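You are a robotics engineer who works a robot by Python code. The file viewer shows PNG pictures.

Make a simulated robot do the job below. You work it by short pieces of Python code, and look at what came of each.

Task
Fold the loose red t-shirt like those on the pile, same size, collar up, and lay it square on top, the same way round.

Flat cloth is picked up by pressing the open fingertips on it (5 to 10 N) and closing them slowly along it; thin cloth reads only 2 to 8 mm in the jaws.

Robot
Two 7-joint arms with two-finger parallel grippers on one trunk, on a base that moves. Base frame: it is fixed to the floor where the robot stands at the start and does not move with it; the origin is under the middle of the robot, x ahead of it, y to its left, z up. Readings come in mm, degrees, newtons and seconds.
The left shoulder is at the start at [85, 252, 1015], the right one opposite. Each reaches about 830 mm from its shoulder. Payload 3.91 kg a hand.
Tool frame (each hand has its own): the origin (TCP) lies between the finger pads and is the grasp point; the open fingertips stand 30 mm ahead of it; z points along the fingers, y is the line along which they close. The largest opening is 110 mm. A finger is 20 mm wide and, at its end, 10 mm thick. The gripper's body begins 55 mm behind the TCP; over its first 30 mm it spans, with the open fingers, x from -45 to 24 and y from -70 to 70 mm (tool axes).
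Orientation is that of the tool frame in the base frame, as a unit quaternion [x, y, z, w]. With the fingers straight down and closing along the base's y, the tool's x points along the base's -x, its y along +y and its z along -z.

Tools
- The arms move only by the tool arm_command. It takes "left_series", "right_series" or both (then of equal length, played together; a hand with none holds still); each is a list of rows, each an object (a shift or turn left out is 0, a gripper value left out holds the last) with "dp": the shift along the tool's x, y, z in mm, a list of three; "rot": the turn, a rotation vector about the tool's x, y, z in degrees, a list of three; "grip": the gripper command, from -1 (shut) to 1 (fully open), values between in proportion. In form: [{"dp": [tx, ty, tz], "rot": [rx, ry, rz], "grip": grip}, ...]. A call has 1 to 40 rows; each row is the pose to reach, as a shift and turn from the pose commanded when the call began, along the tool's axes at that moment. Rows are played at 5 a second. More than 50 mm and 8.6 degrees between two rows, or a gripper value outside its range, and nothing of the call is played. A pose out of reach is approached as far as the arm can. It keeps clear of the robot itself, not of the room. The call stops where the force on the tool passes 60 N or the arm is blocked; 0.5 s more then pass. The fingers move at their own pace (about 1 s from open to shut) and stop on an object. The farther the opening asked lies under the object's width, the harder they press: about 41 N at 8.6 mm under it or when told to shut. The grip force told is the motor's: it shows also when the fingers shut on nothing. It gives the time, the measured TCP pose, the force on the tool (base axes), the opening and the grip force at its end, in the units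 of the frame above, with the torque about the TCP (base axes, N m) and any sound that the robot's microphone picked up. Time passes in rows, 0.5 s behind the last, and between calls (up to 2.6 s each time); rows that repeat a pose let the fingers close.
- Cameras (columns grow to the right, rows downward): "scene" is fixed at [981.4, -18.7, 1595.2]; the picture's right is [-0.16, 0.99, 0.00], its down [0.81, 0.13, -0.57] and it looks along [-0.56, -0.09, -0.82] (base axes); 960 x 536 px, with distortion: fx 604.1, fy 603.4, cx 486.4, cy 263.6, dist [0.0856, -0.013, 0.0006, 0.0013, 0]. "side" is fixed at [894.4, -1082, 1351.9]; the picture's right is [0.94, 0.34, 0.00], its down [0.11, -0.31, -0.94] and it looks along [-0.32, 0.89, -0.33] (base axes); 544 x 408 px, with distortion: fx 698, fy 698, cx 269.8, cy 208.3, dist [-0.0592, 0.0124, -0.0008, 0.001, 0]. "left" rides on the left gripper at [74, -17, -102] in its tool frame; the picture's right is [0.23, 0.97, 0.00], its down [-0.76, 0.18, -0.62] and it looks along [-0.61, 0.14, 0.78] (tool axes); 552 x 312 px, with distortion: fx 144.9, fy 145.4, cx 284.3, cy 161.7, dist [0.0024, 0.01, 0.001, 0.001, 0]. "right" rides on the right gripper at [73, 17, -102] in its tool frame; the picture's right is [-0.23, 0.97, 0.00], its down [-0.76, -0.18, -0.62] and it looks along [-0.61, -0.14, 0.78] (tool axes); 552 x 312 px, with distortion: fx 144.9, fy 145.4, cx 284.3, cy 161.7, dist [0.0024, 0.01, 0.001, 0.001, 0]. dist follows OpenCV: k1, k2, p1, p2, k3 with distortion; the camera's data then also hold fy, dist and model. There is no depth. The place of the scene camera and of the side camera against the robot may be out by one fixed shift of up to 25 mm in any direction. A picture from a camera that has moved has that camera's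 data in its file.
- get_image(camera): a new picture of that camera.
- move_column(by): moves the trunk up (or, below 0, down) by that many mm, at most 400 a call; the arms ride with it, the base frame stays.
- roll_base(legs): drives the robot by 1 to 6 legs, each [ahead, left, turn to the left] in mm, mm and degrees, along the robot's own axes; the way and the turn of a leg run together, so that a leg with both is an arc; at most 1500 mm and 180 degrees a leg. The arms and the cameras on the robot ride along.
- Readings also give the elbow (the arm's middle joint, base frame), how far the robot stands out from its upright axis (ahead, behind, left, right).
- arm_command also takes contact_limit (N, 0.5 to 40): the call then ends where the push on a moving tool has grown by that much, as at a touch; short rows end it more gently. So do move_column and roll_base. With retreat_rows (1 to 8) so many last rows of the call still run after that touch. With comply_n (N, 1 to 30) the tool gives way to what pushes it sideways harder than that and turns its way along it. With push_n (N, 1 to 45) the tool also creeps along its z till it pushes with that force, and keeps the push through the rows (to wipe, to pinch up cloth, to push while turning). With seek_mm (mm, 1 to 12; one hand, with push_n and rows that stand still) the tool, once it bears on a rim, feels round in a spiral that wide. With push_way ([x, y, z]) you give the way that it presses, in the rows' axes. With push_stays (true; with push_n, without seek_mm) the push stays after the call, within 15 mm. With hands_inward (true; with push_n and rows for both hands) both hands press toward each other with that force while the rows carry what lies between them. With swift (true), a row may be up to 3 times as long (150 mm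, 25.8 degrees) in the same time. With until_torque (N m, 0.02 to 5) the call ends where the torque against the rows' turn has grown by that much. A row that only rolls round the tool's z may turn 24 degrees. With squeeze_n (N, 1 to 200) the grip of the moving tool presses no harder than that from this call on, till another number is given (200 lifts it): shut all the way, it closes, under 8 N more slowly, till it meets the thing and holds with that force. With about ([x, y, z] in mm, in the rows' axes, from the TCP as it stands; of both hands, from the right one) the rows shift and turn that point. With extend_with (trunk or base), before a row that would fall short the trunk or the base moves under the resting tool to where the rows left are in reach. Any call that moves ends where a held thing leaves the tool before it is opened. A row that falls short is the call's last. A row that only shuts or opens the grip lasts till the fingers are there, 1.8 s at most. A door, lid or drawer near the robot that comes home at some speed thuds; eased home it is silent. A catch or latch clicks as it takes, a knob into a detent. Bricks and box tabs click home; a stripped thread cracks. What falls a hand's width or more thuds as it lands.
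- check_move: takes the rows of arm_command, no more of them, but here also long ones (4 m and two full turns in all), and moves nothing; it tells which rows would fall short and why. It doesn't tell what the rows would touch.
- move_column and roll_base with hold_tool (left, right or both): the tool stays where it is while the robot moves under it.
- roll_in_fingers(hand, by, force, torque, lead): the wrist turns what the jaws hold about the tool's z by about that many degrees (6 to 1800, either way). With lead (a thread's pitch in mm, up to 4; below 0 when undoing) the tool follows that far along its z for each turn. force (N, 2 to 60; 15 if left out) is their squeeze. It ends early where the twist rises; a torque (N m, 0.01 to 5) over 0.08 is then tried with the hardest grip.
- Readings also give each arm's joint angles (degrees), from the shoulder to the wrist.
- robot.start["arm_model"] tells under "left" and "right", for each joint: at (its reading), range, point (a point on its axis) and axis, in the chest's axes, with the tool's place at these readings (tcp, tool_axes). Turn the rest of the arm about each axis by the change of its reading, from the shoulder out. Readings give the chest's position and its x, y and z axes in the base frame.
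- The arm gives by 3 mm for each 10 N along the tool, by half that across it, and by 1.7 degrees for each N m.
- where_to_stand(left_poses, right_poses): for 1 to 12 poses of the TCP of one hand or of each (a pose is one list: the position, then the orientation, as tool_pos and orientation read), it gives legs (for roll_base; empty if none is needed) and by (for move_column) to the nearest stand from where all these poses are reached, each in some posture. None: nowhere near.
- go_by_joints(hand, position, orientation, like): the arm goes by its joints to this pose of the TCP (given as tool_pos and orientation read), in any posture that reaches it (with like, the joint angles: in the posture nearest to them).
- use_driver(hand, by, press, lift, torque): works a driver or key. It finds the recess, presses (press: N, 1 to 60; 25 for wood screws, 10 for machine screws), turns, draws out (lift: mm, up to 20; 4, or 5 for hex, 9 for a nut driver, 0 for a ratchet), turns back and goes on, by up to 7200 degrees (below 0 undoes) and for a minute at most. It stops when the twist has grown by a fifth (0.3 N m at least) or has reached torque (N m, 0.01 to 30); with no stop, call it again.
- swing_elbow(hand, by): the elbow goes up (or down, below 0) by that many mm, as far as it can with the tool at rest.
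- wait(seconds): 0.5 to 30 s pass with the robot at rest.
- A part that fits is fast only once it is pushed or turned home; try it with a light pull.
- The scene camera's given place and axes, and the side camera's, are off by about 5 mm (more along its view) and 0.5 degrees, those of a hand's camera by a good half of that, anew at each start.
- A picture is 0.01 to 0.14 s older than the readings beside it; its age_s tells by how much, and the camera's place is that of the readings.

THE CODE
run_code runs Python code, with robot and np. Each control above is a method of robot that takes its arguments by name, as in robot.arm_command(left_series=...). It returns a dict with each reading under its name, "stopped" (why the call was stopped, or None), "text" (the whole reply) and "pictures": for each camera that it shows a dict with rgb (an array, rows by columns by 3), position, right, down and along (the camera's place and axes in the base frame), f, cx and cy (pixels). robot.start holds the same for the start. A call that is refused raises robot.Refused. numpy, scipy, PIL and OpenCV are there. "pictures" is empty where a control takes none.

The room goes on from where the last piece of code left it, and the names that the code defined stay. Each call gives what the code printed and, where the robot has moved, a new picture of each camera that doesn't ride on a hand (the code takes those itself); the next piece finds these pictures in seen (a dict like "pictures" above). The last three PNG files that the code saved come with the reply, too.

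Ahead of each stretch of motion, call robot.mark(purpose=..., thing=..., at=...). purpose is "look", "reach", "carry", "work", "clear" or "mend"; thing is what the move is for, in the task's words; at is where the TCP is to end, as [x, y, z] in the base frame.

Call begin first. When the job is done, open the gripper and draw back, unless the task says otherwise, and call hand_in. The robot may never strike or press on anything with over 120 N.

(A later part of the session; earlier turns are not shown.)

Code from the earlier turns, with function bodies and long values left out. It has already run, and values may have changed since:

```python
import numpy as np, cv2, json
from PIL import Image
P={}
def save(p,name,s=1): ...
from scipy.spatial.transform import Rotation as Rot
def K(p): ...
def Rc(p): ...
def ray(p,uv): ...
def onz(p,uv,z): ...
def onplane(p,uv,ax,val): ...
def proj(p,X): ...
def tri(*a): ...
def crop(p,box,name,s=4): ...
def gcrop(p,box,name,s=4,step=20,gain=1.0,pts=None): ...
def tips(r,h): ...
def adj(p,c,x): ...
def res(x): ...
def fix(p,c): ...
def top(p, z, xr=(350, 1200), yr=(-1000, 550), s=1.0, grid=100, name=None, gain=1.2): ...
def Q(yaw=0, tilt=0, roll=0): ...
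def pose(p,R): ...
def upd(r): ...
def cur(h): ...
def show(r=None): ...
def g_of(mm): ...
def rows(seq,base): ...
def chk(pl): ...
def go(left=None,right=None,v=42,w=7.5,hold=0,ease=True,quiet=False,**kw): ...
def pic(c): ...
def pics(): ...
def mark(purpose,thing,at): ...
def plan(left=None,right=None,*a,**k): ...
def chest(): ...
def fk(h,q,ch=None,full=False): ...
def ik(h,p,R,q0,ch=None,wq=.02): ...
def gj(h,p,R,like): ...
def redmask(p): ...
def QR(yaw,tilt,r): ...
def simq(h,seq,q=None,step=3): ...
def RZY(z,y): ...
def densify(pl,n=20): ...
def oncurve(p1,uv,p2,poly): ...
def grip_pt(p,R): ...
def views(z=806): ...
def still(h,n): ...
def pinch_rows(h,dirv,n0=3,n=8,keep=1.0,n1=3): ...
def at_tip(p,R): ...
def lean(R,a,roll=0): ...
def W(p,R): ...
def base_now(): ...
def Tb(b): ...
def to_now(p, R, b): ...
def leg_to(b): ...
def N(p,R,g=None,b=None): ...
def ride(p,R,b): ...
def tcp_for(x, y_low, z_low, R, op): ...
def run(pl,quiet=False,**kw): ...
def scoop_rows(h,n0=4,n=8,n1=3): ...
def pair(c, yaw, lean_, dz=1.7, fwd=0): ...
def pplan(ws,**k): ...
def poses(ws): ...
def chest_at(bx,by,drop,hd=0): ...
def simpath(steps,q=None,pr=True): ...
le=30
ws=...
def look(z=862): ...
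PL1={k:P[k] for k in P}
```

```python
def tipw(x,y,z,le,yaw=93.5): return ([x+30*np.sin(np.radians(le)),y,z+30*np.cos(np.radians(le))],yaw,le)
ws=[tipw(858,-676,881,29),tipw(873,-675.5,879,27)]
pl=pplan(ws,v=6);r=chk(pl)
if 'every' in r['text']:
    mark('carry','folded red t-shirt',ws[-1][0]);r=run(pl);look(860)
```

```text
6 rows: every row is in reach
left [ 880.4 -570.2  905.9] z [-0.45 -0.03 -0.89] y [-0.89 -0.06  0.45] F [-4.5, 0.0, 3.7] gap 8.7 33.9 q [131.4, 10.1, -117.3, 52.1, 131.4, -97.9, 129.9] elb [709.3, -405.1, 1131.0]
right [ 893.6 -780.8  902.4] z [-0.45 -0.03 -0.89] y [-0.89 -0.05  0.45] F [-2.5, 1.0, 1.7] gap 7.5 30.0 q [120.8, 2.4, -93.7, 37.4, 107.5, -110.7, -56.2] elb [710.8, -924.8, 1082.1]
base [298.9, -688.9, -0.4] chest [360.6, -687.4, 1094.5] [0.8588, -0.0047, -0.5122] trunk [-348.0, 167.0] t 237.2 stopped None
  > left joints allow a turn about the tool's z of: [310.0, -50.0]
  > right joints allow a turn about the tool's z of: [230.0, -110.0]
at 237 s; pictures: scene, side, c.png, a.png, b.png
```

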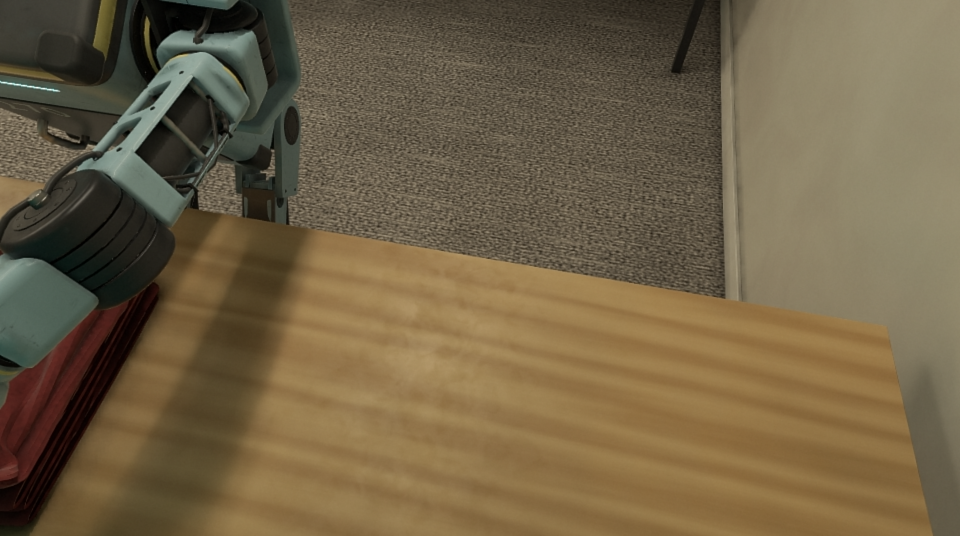

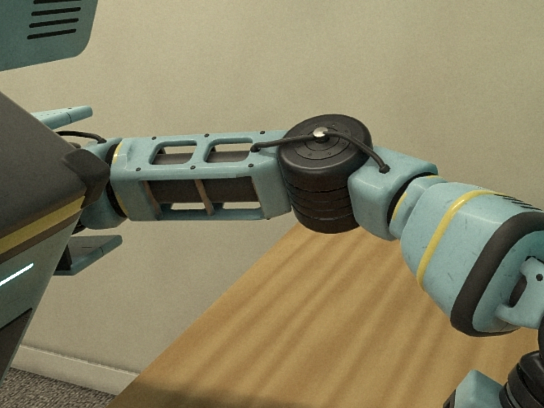

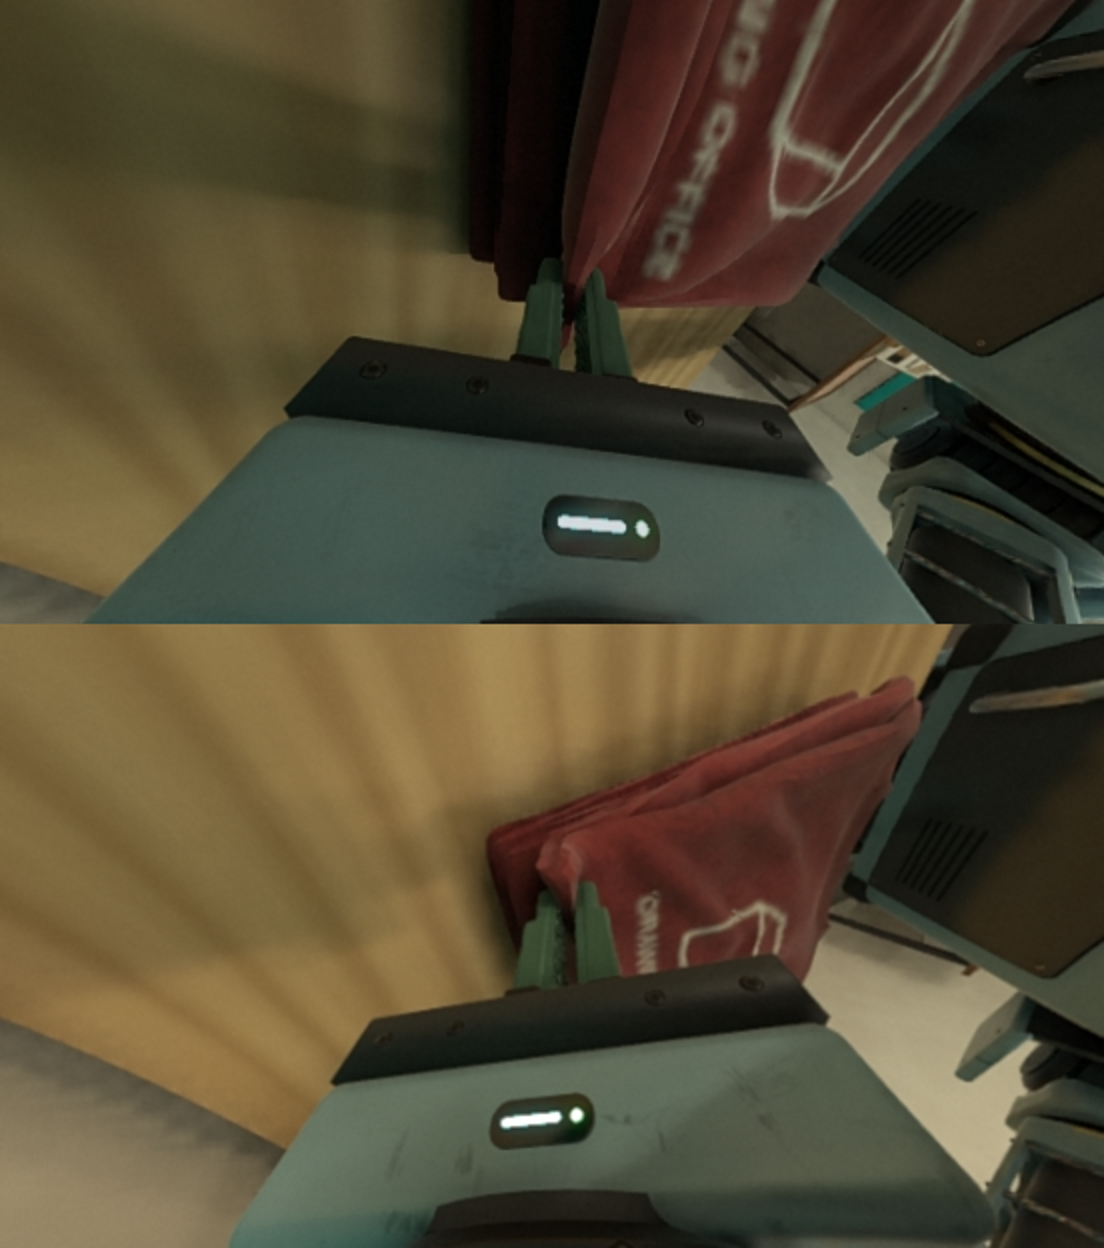

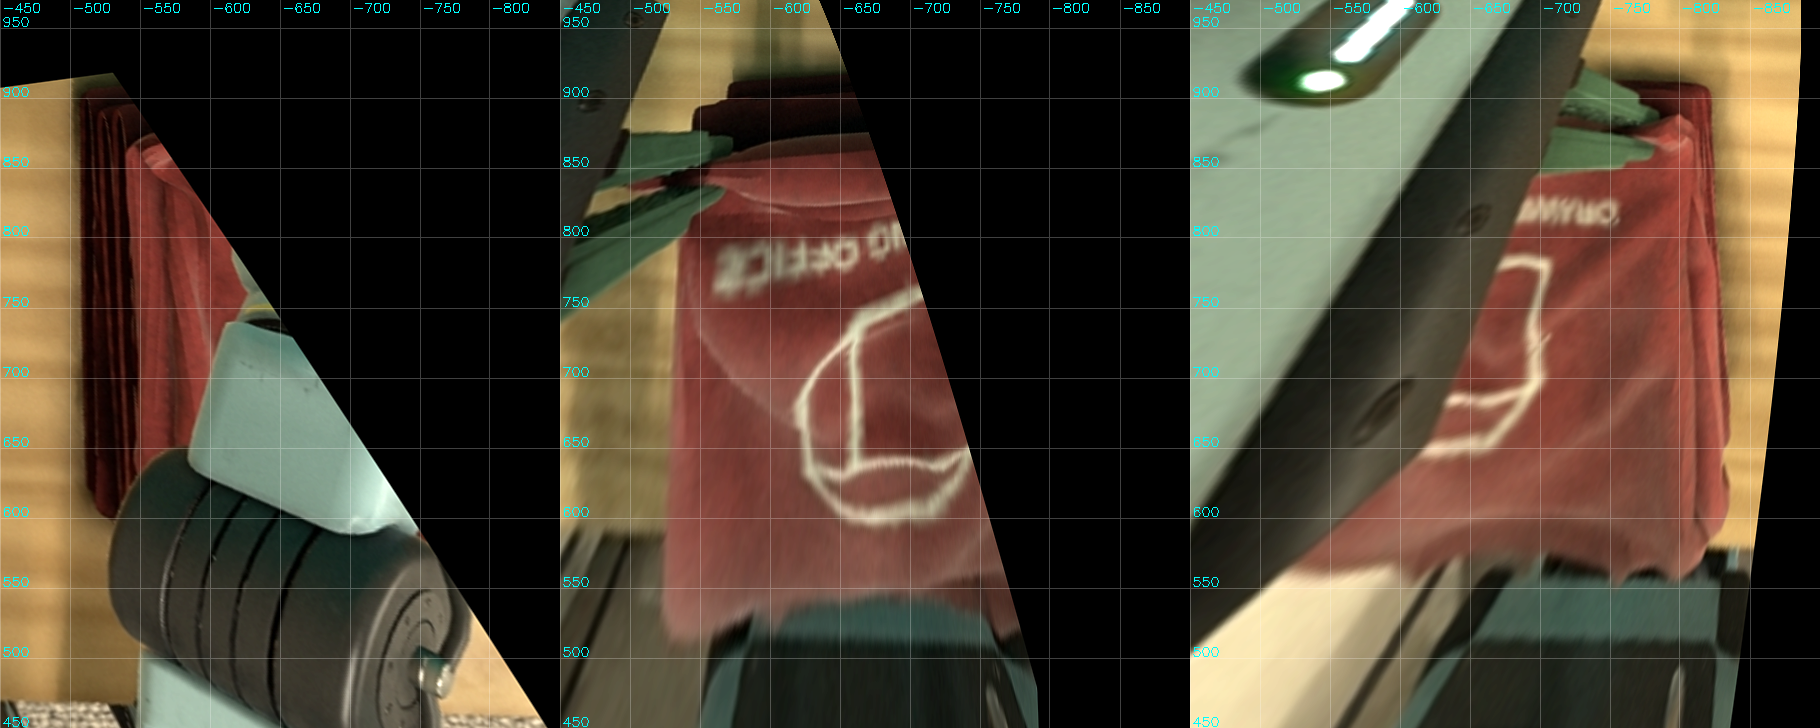

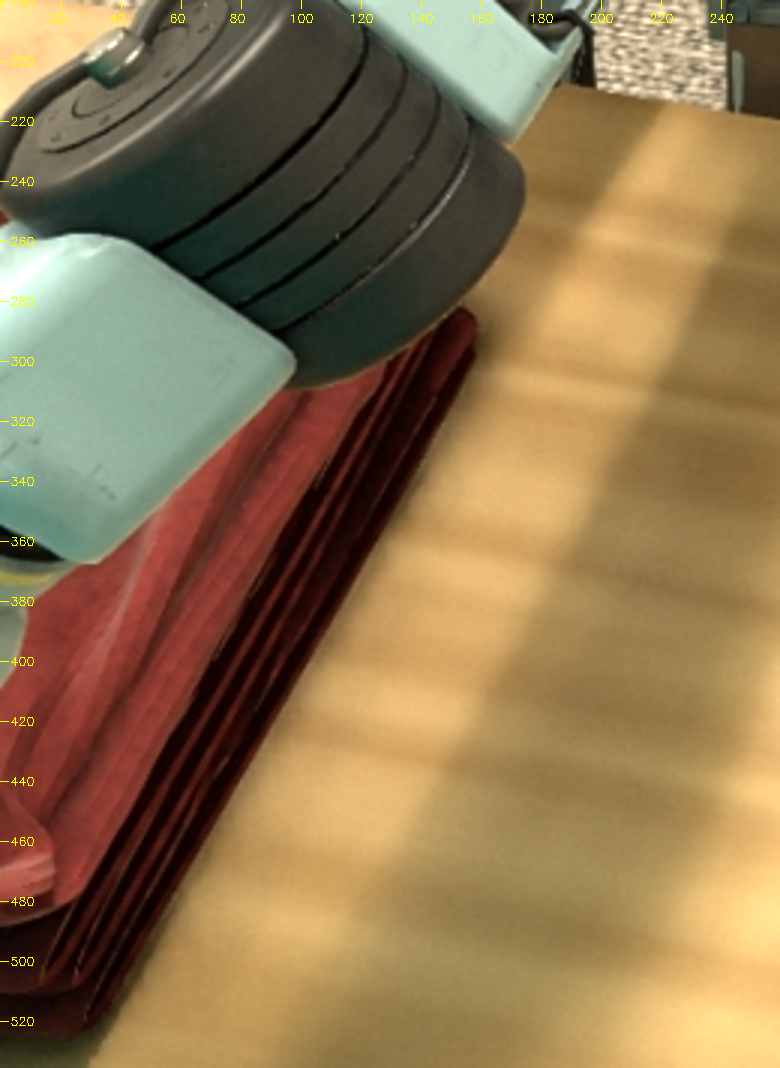

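```python
gcrop(P['left'],(230,0,550,190),'a.png',s=4.5,gain=1.8);gcrop(P['right'],(230,15,490,195),'b.png',s=5,gain=1.8)
for n,uv,y in [('cube far right (pile 804)',(343,156),-727),('cube near right (pile 730)',(380,140),-729),('cube top right (pile 700)',(391,147),-705),('text start (pile 833)',(323,136),-766),('fold corner',(269,121),-810)]:
    print(n,onplane(P['right'],uv,1,y).round())
for n,uv,y in [('text end (pile 825)',(330,138),-586),('shoulder left',(395,151),-548),('pile far left',(251,149),-539)]:
    print(n,onplane(P['left'],uv,1,y).round())
print(tri((P['left'],(395,151)),(PL1['left'],(386,147))))
```

```text
cube far right (pile 804) [ 805. -727.  883.]
cube near right (pile 730) [ 744. -729.  889.]
cube top right (pile 700) [ 714. -705.  891.]
text start (pile 833) [ 833. -766.  877.]
fold corner [ 897. -810.  892.]
text end (pile 825) [ 825. -586.  900.]
shoulder left [ 591. -548.  885.]
pile far left [ 887. -539.  850.]
(array([ 721.7, -583.8,  923.7]), [1.6, 1.6])
at 237 s; pictures: a.png, b.png
```

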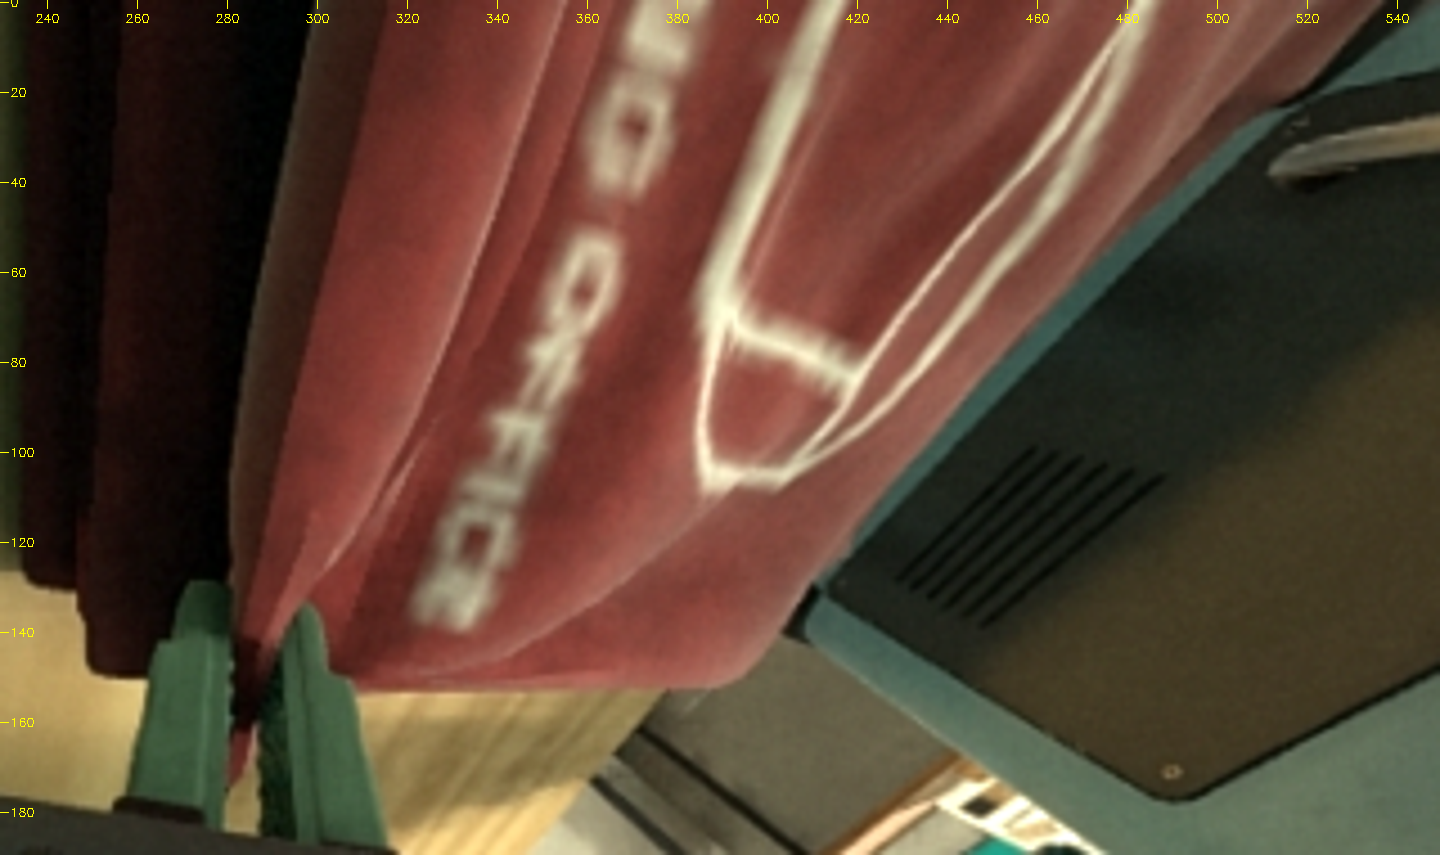

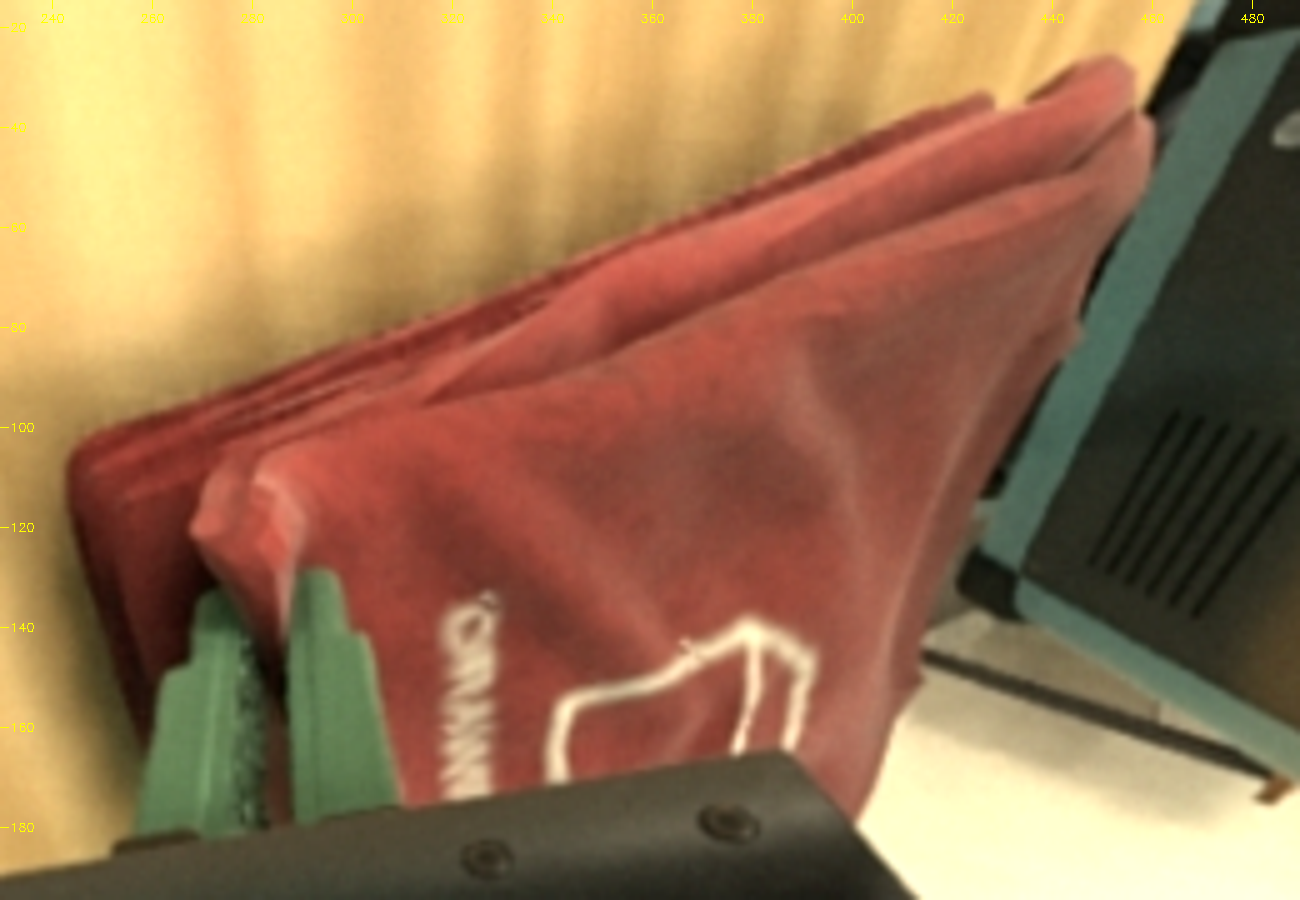

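```python
def pg(ws,**k):
    pr=[(pair(*w),g) for w,g in ws];return plan(left=[(*p[0],g) for p,g in pr],right=[(*p[1],g) for p,g in pr],**k)
ws=[(tipw(875,-675.5,880,26),g_of(16)),(tipw(879,-675.5,882,25),g_of(26)),(tipw(883,-675.5,885,24),g_of(34)),(tipw(895,-675,915,19),g_of(40)),(tipw(890,-675,960,10),g_of(40)),(tipw(850,-675,1030,0),g_of(40))]
pl=pg(ws,v=[2,3,4,12,22,30]);r=chk(pl)
if 'every' in r['text']:
    mark('clear','folded red t-shirt',ws[-1][0][0]);r=run(pl);look(880)
```

```text
14 rows: every row is in reach
left [ 843.4 -569.  1060. ] z [ 0.01 -0.   -1.  ] y [-1.   -0.06 -0.01] F [0.0, 0.2, 0.0] gap 41.1 0.1 q [157.1, 22.9, -114.8, 86.4, 123.1, -84.1, 148.4] elb [643.1, -331.8, 1262.1]
right [ 857.  -781.3 1057.2] z [ 0. -0. -1.] y [-1.   -0.06 -0.  ] F [0.2, 0.0, -0.1] gap 39.6 0.2 q [138.0, 20.3, -87.5, 79.5, 104.3, -101.1, -32.8] elb [683.9, -1028.1, 1181.1]
base [298.9, -688.8, -0.4] chest [361.3, -687.3, 1095.1] [0.8587, -0.0047, -0.5124] trunk [-348.0, 166.0] t 241.3 stopped None
  > left joints allow a turn about the tool's z of: [330.0, -30.0]
  > right joints allow a turn about the tool's z of: [210.0, -140.0]
at 241 s; pictures: scene, side, c.png, a.png, b.png
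```

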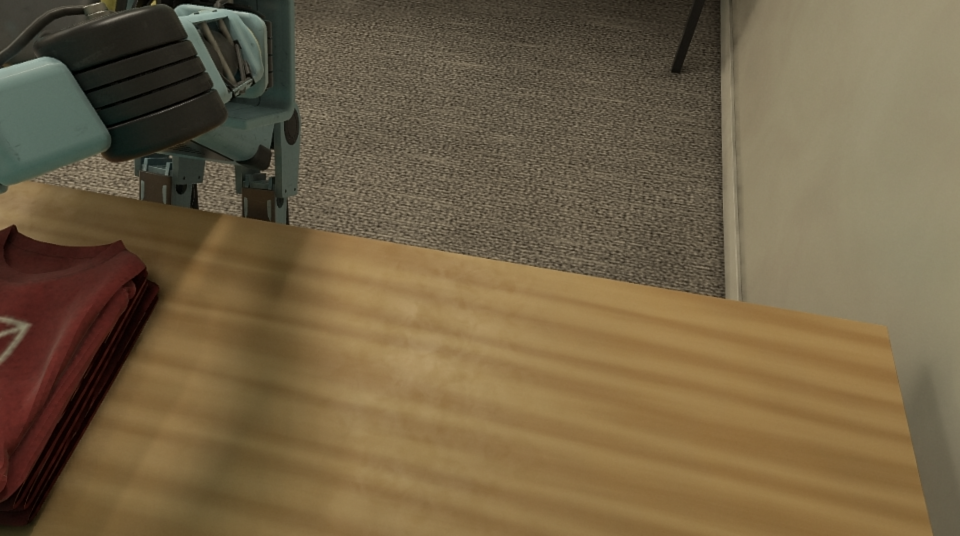

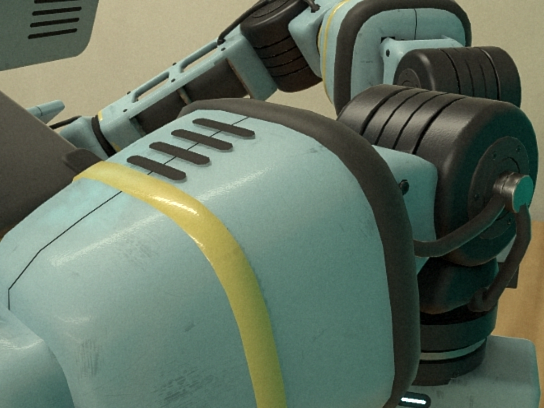

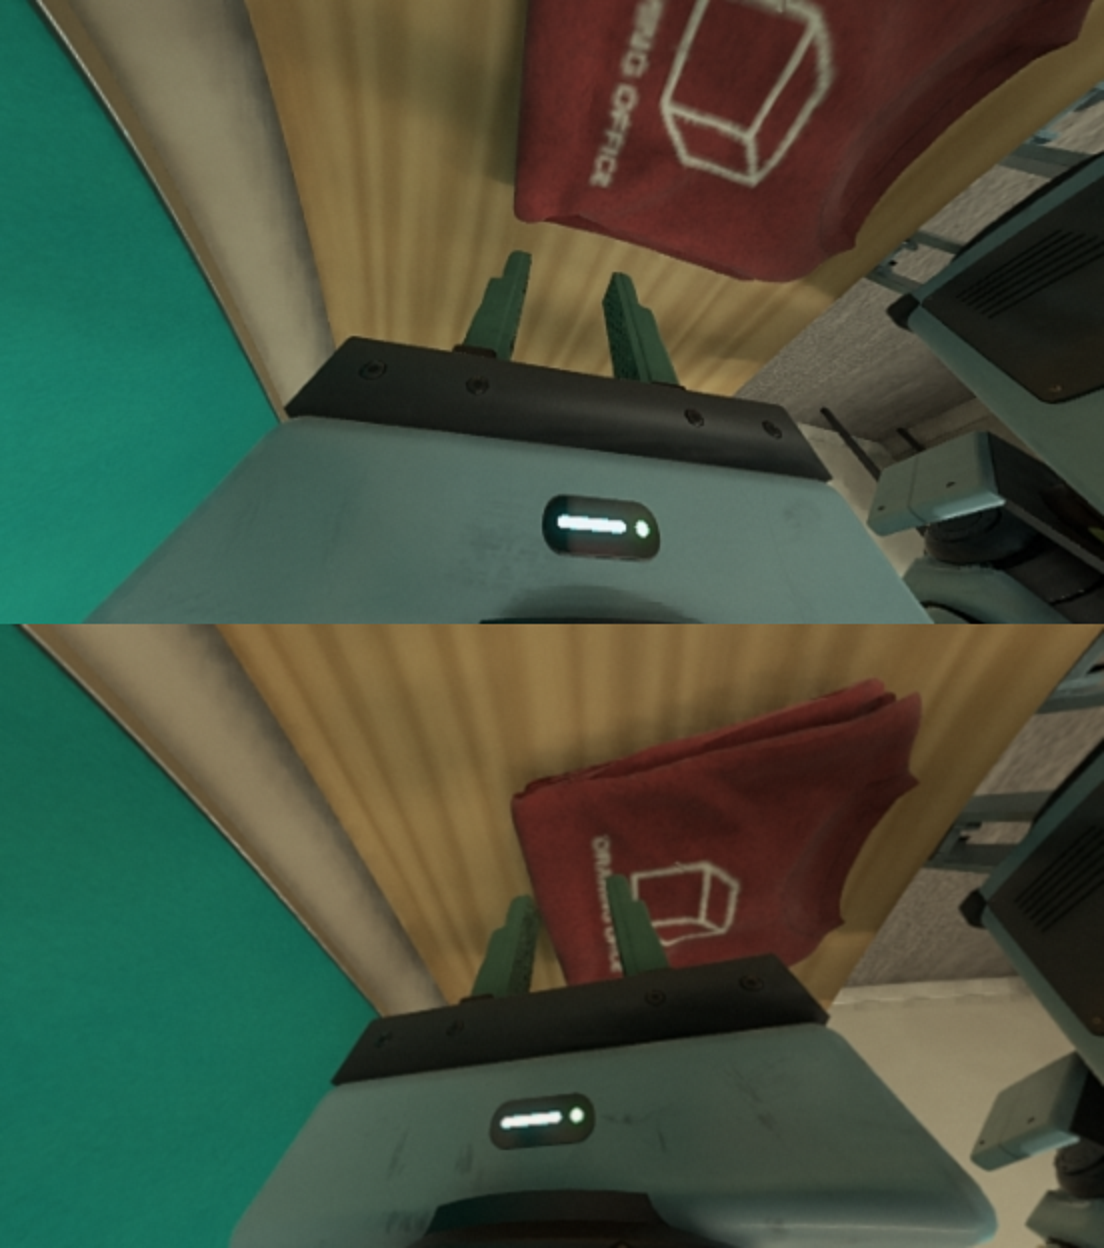

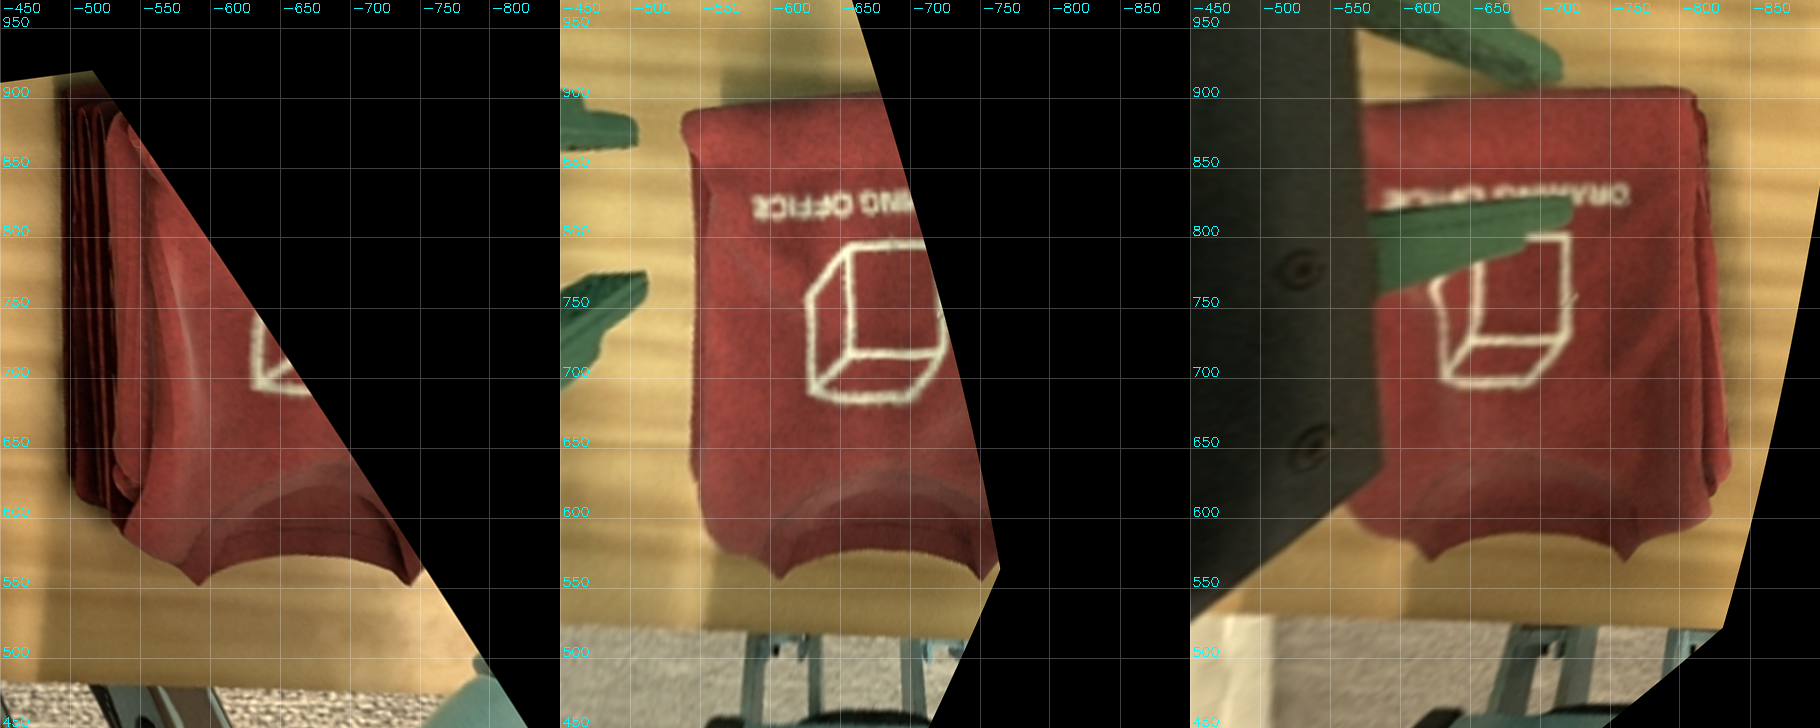

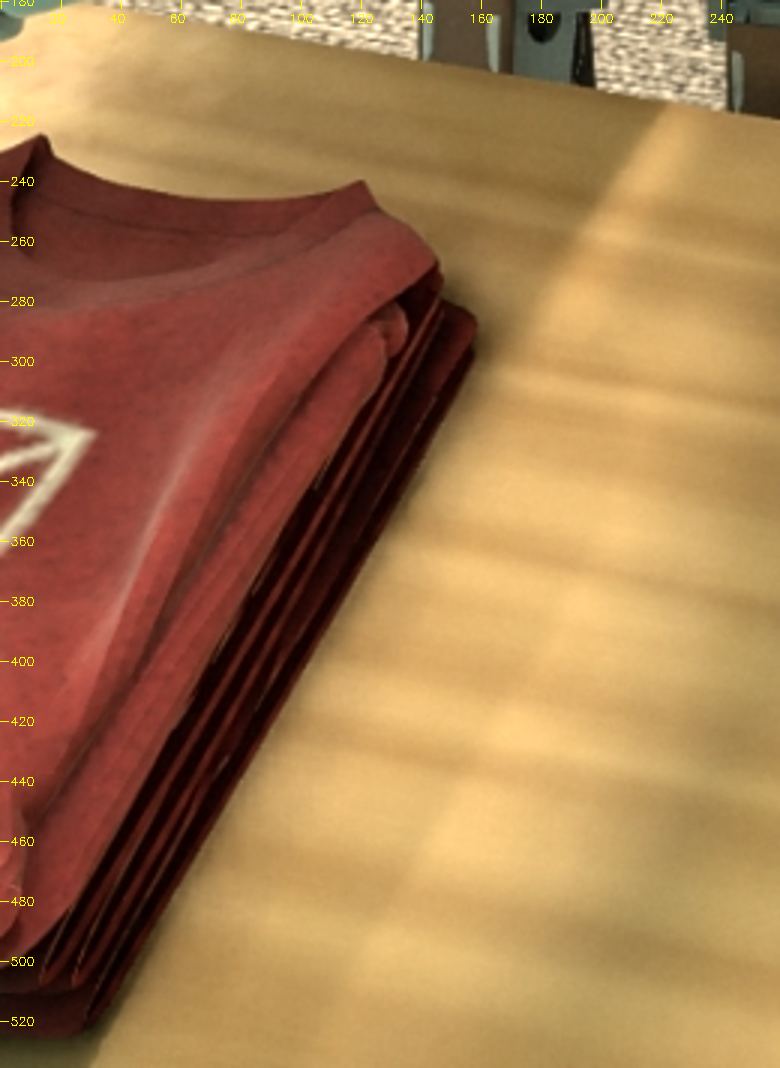

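```python
gcrop(P['left'],(240,0,552,160),'a.png',s=4.5,gain=1.8);gcrop(P['right'],(240,15,480,190),'b.png',s=5.5,gain=1.8)
L,R_,S=P['left'],P['right'],P['scene']
print('collar left',tri((L,(427,123)),(R_,(422,150)),(S,(121,240))))
print('collar right',tri((L,(540,19)),(R_,(459,79)),(S,(14,225))))
print('cube near left',tri((L,(377,91)),(R_,(364,154)),(S,(31,324))))
print('cube mid',tri((L,(374,69)),(R_,(351,149))))
print('cube near right',tri((L,(408,11)),(R_,(353,120))))
print('far left',onz(L,(259,109),868).round(),'far right',onz(R_,(257,88),868).round())
```

```text
collar left (array([ 544.3, -603.8,  863.9]), [4.2, 5.3, 1.7])
collar right (array([ 546. , -754.8,  866.2]), [5.6, 6.7, 1.3])
cube near left (array([ 692.8, -629.1,  881.2]), [1.8, 1.5, 0.4])
cube mid (array([ 726.9, -655.4,  892.2]), [3.4, 3.4])
cube near right (array([ 726.4, -719.7,  886.1]), [5.1, 5.1])
far left [ 886. -533.  868.] far right [ 905. -804.  868.]
at 241 s; pictures: a.png, b.png
```

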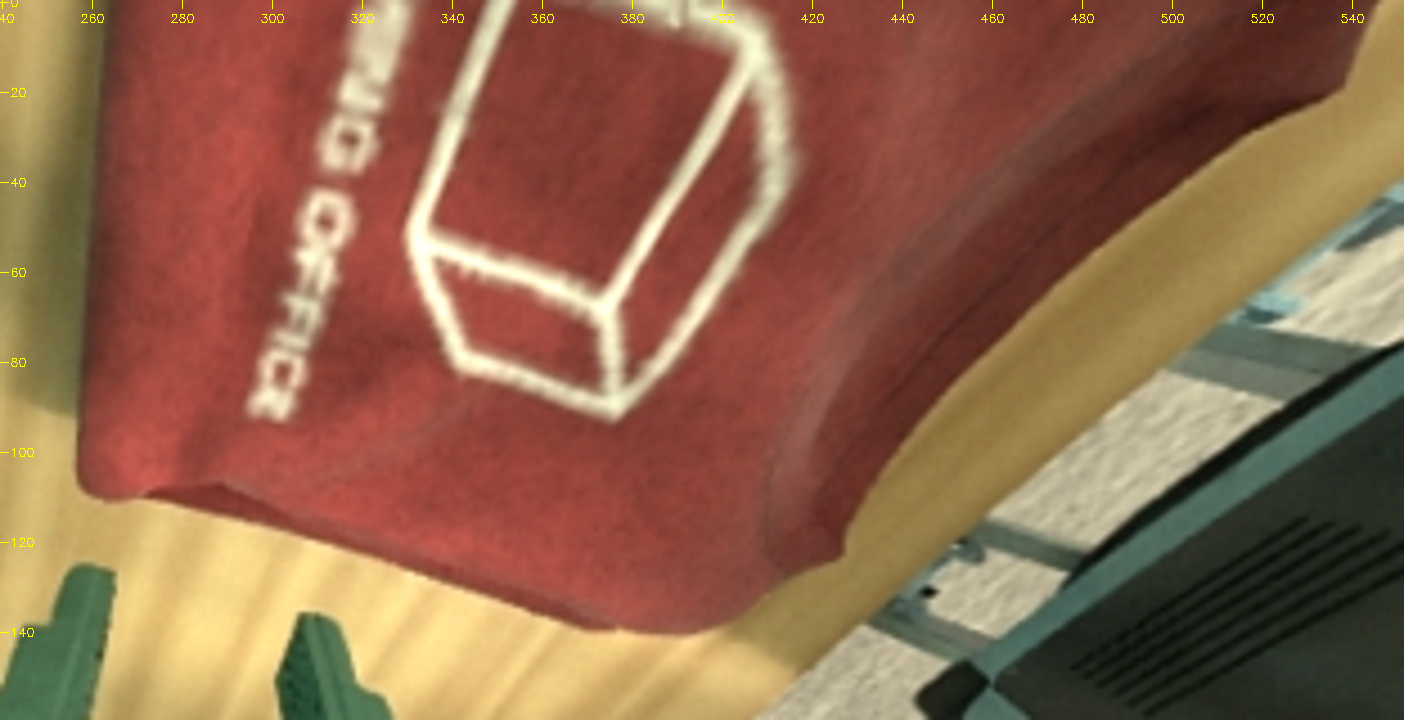

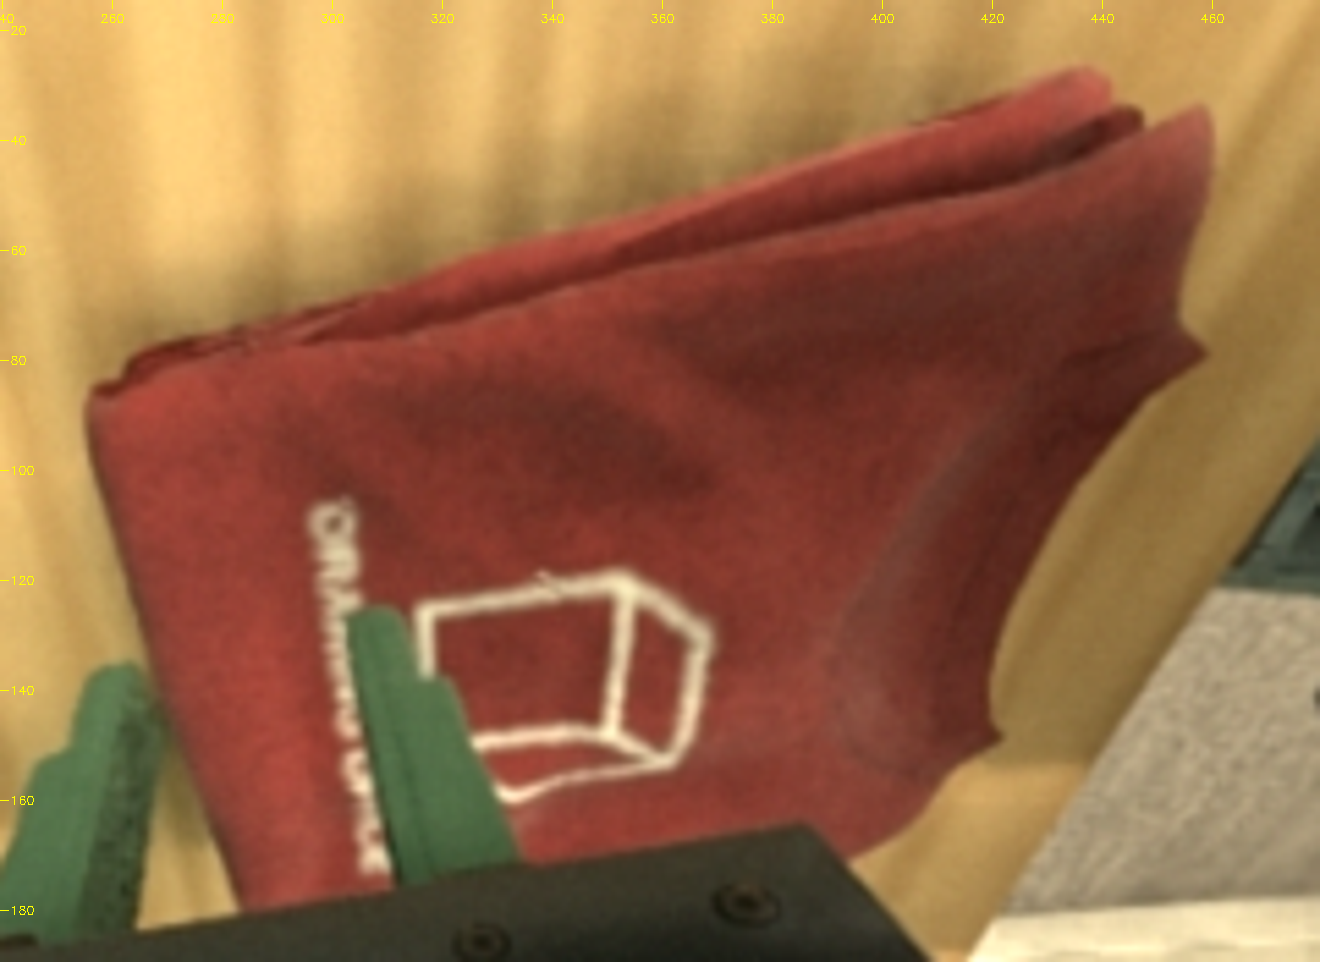

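```python
pl=plan(left=[([690,-450,1090],Q(60,10,0) if False else Rot.from_euler('z',65,degrees=True)*Q(0,0,0),1)],right=[([690,-905,1090],Rot.from_euler('z',93.5,degrees=True)*Q(0,0,0),1)],v=35);r=chk(pl)
simq('left',pl['left'],step=4);simq('right',pl['right'],step=4)
if 'every' in r['text']:
    mark('clear','folded red t-shirt',[690,-450,1090]);r=run(pl);look(875)
```

```text
9 rows: every row is in reach
[ 777. -518. 1073.] [ 163.   36. -113.  104.  122.  -86.  142.] 0.0 elb [ 601. -263. 1266.]
[ 697. -456. 1089.] [ 169.   52. -110.  120.  124.  -93.  130.] 0.0 elb [ 541. -192. 1247.]
[ 690. -450. 1090.] [ 169.   53. -110.  121.  124.  -94.  129.] 0.0 elb [ 535. -186. 1244.]
[ 785. -835. 1071.] [ 141.   34.  -85.  100.  109. -102.  -25.] 0.0 elb [  651. -1102.  1186.]
[ 698. -899. 1088.] [ 145.   49.  -81.  119.  117. -105.  -19.] 0.0 elb [  593. -1174.  1186.]
[ 690. -905. 1090.] [ 145.   51.  -81.  120.  118. -105.  -19.] 0.0 elb [  586. -1180.  1185.]
left [ 690.4 -449.9 1090.9] z [-0. -0. -1.] y [-0.9   0.43  0.  ] F [0.0, 0.0, 0.1] gap 110.0 0.0 q [158.6, 54.9, -96.4, 120.9, 121.5, -99.7, 132.5] elb [554.1, -181.1, 1213.0]
right [ 689.5 -904.8 1089.5] z [ 0.01  0.   -1.  ] y [-1.   -0.06 -0.01] F [0.4, -0.1, 0.3] gap 109.7 0.0 q [144.8, 51.0, -80.2, 120.7, 118.2, -105.3, -18.8] elb [586.1, -1179.9, 1182.9]
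base [298.9, -688.9, -0.4] chest [361.3, -687.4, 1094.3] [0.8583, -0.0047, -0.5132] trunk [-348.0, 166.0] t 243.6 stopped None
  > left joints allow a turn about the tool's z of: [310.0, -40.0]
  > right joints allow a turn about the tool's z of: [200.0, -150.0]
at 244 s; pictures: scene, side, c.png, a.png, b.png
```

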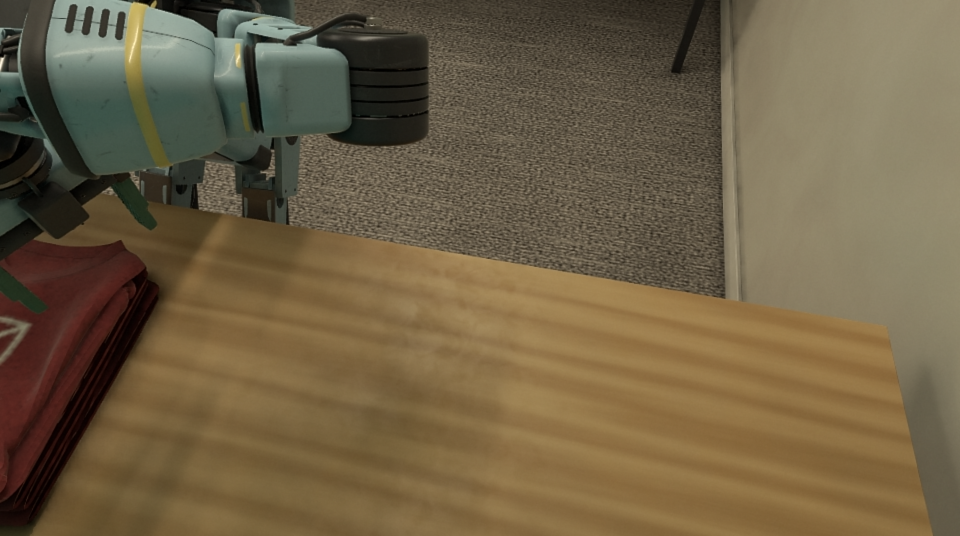

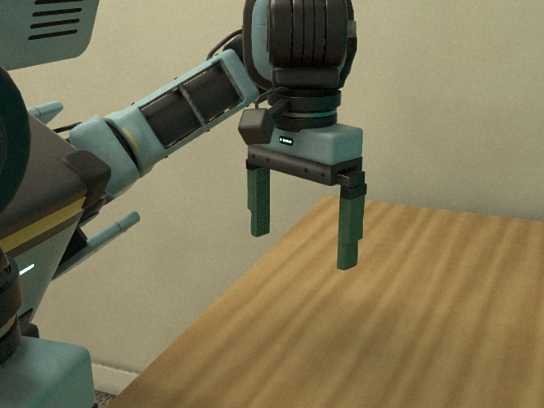

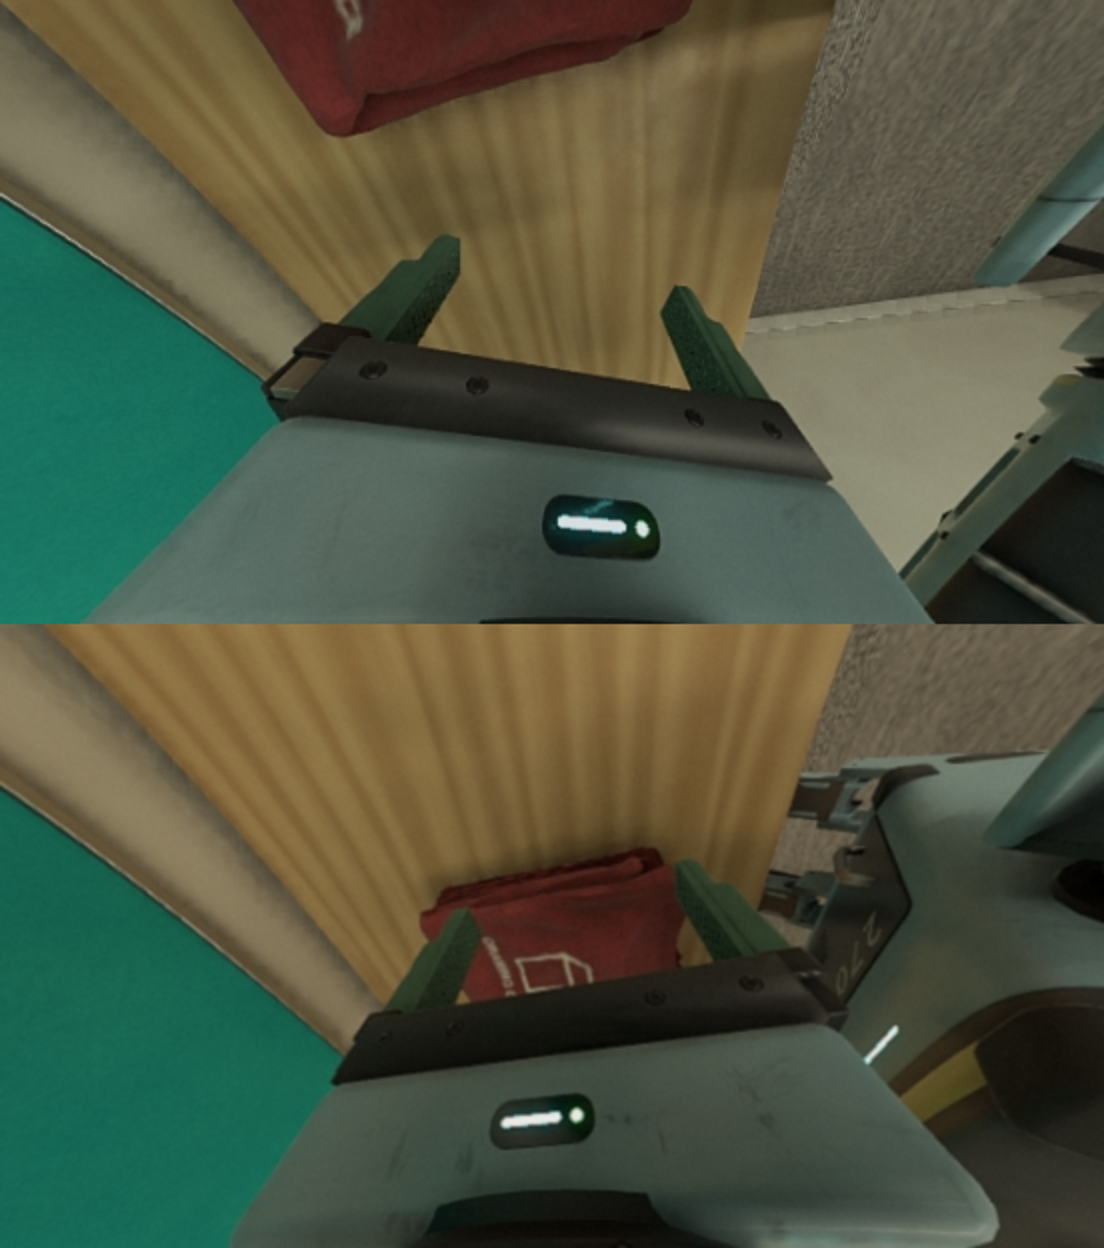

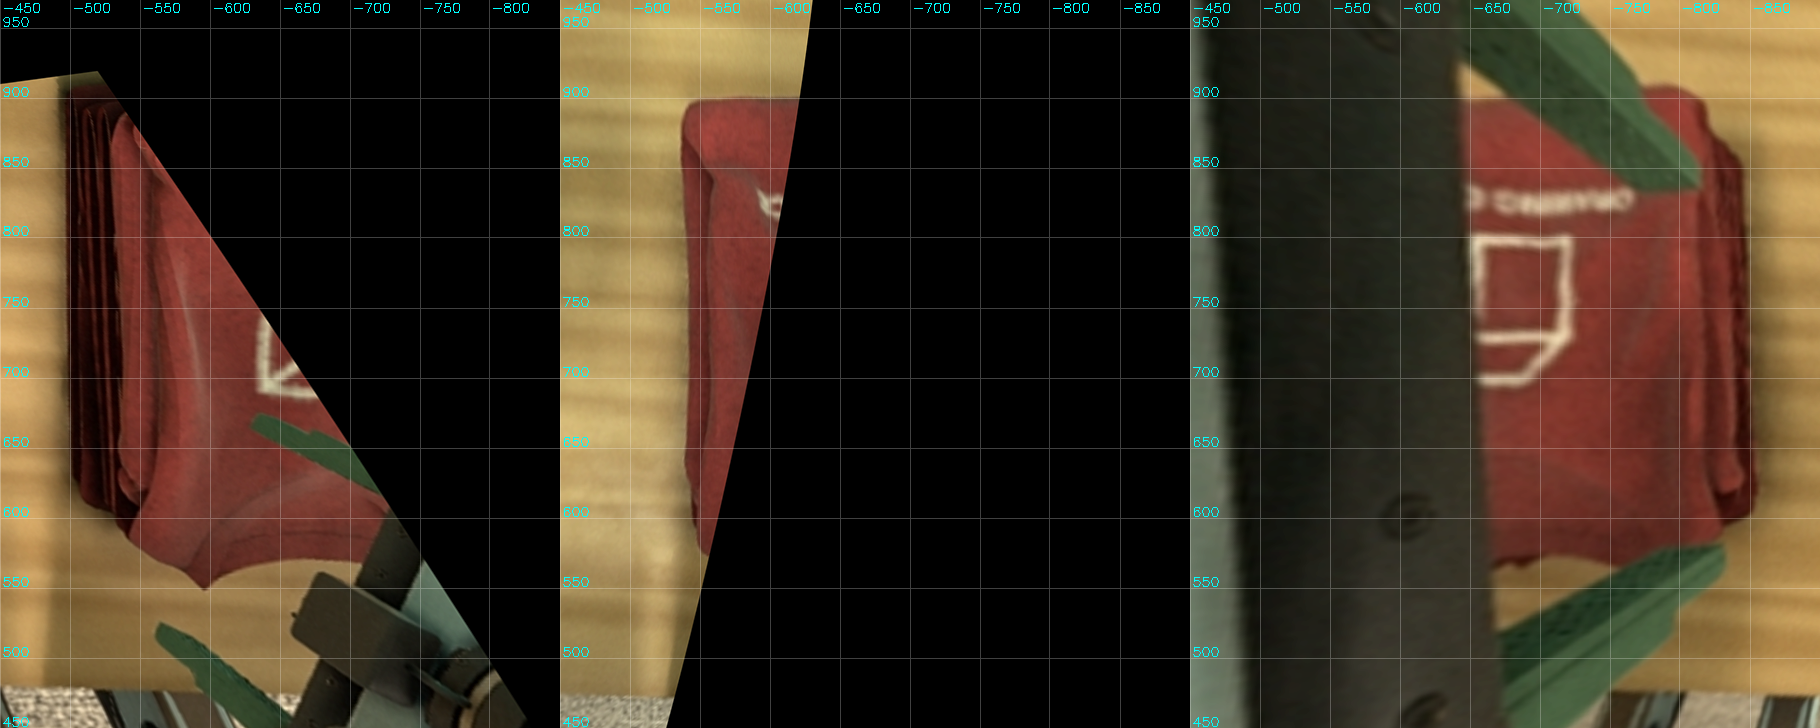

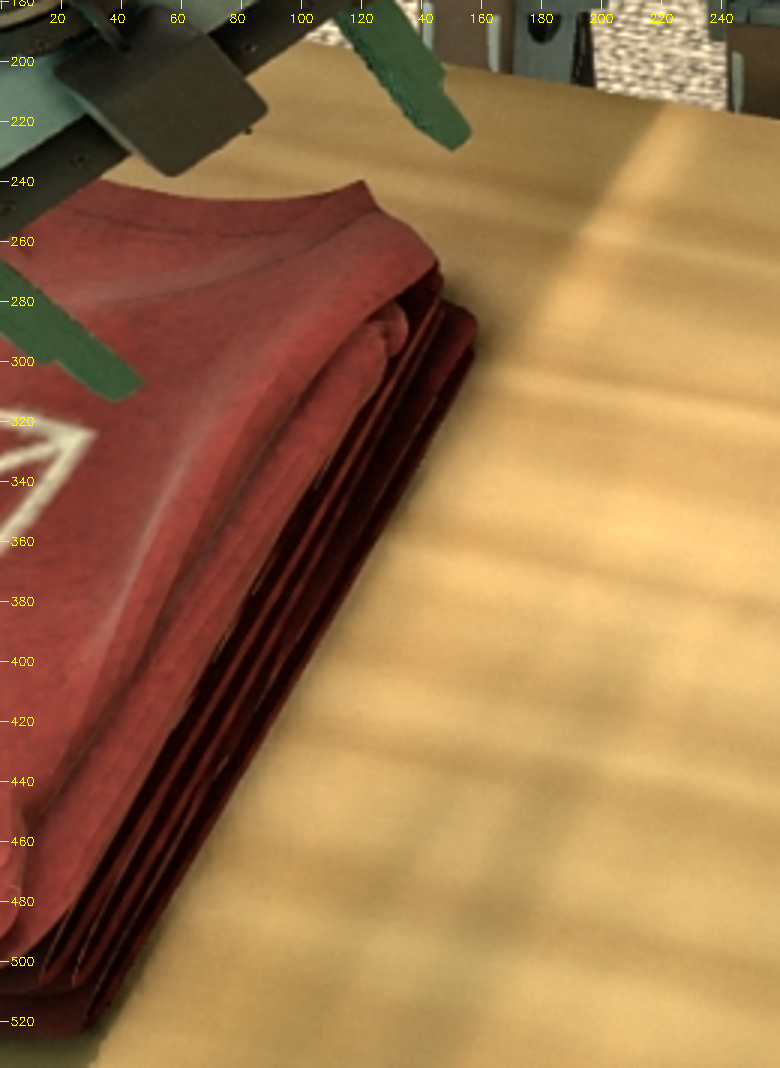

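Request:
hand_in()

```text
Handed in.
```

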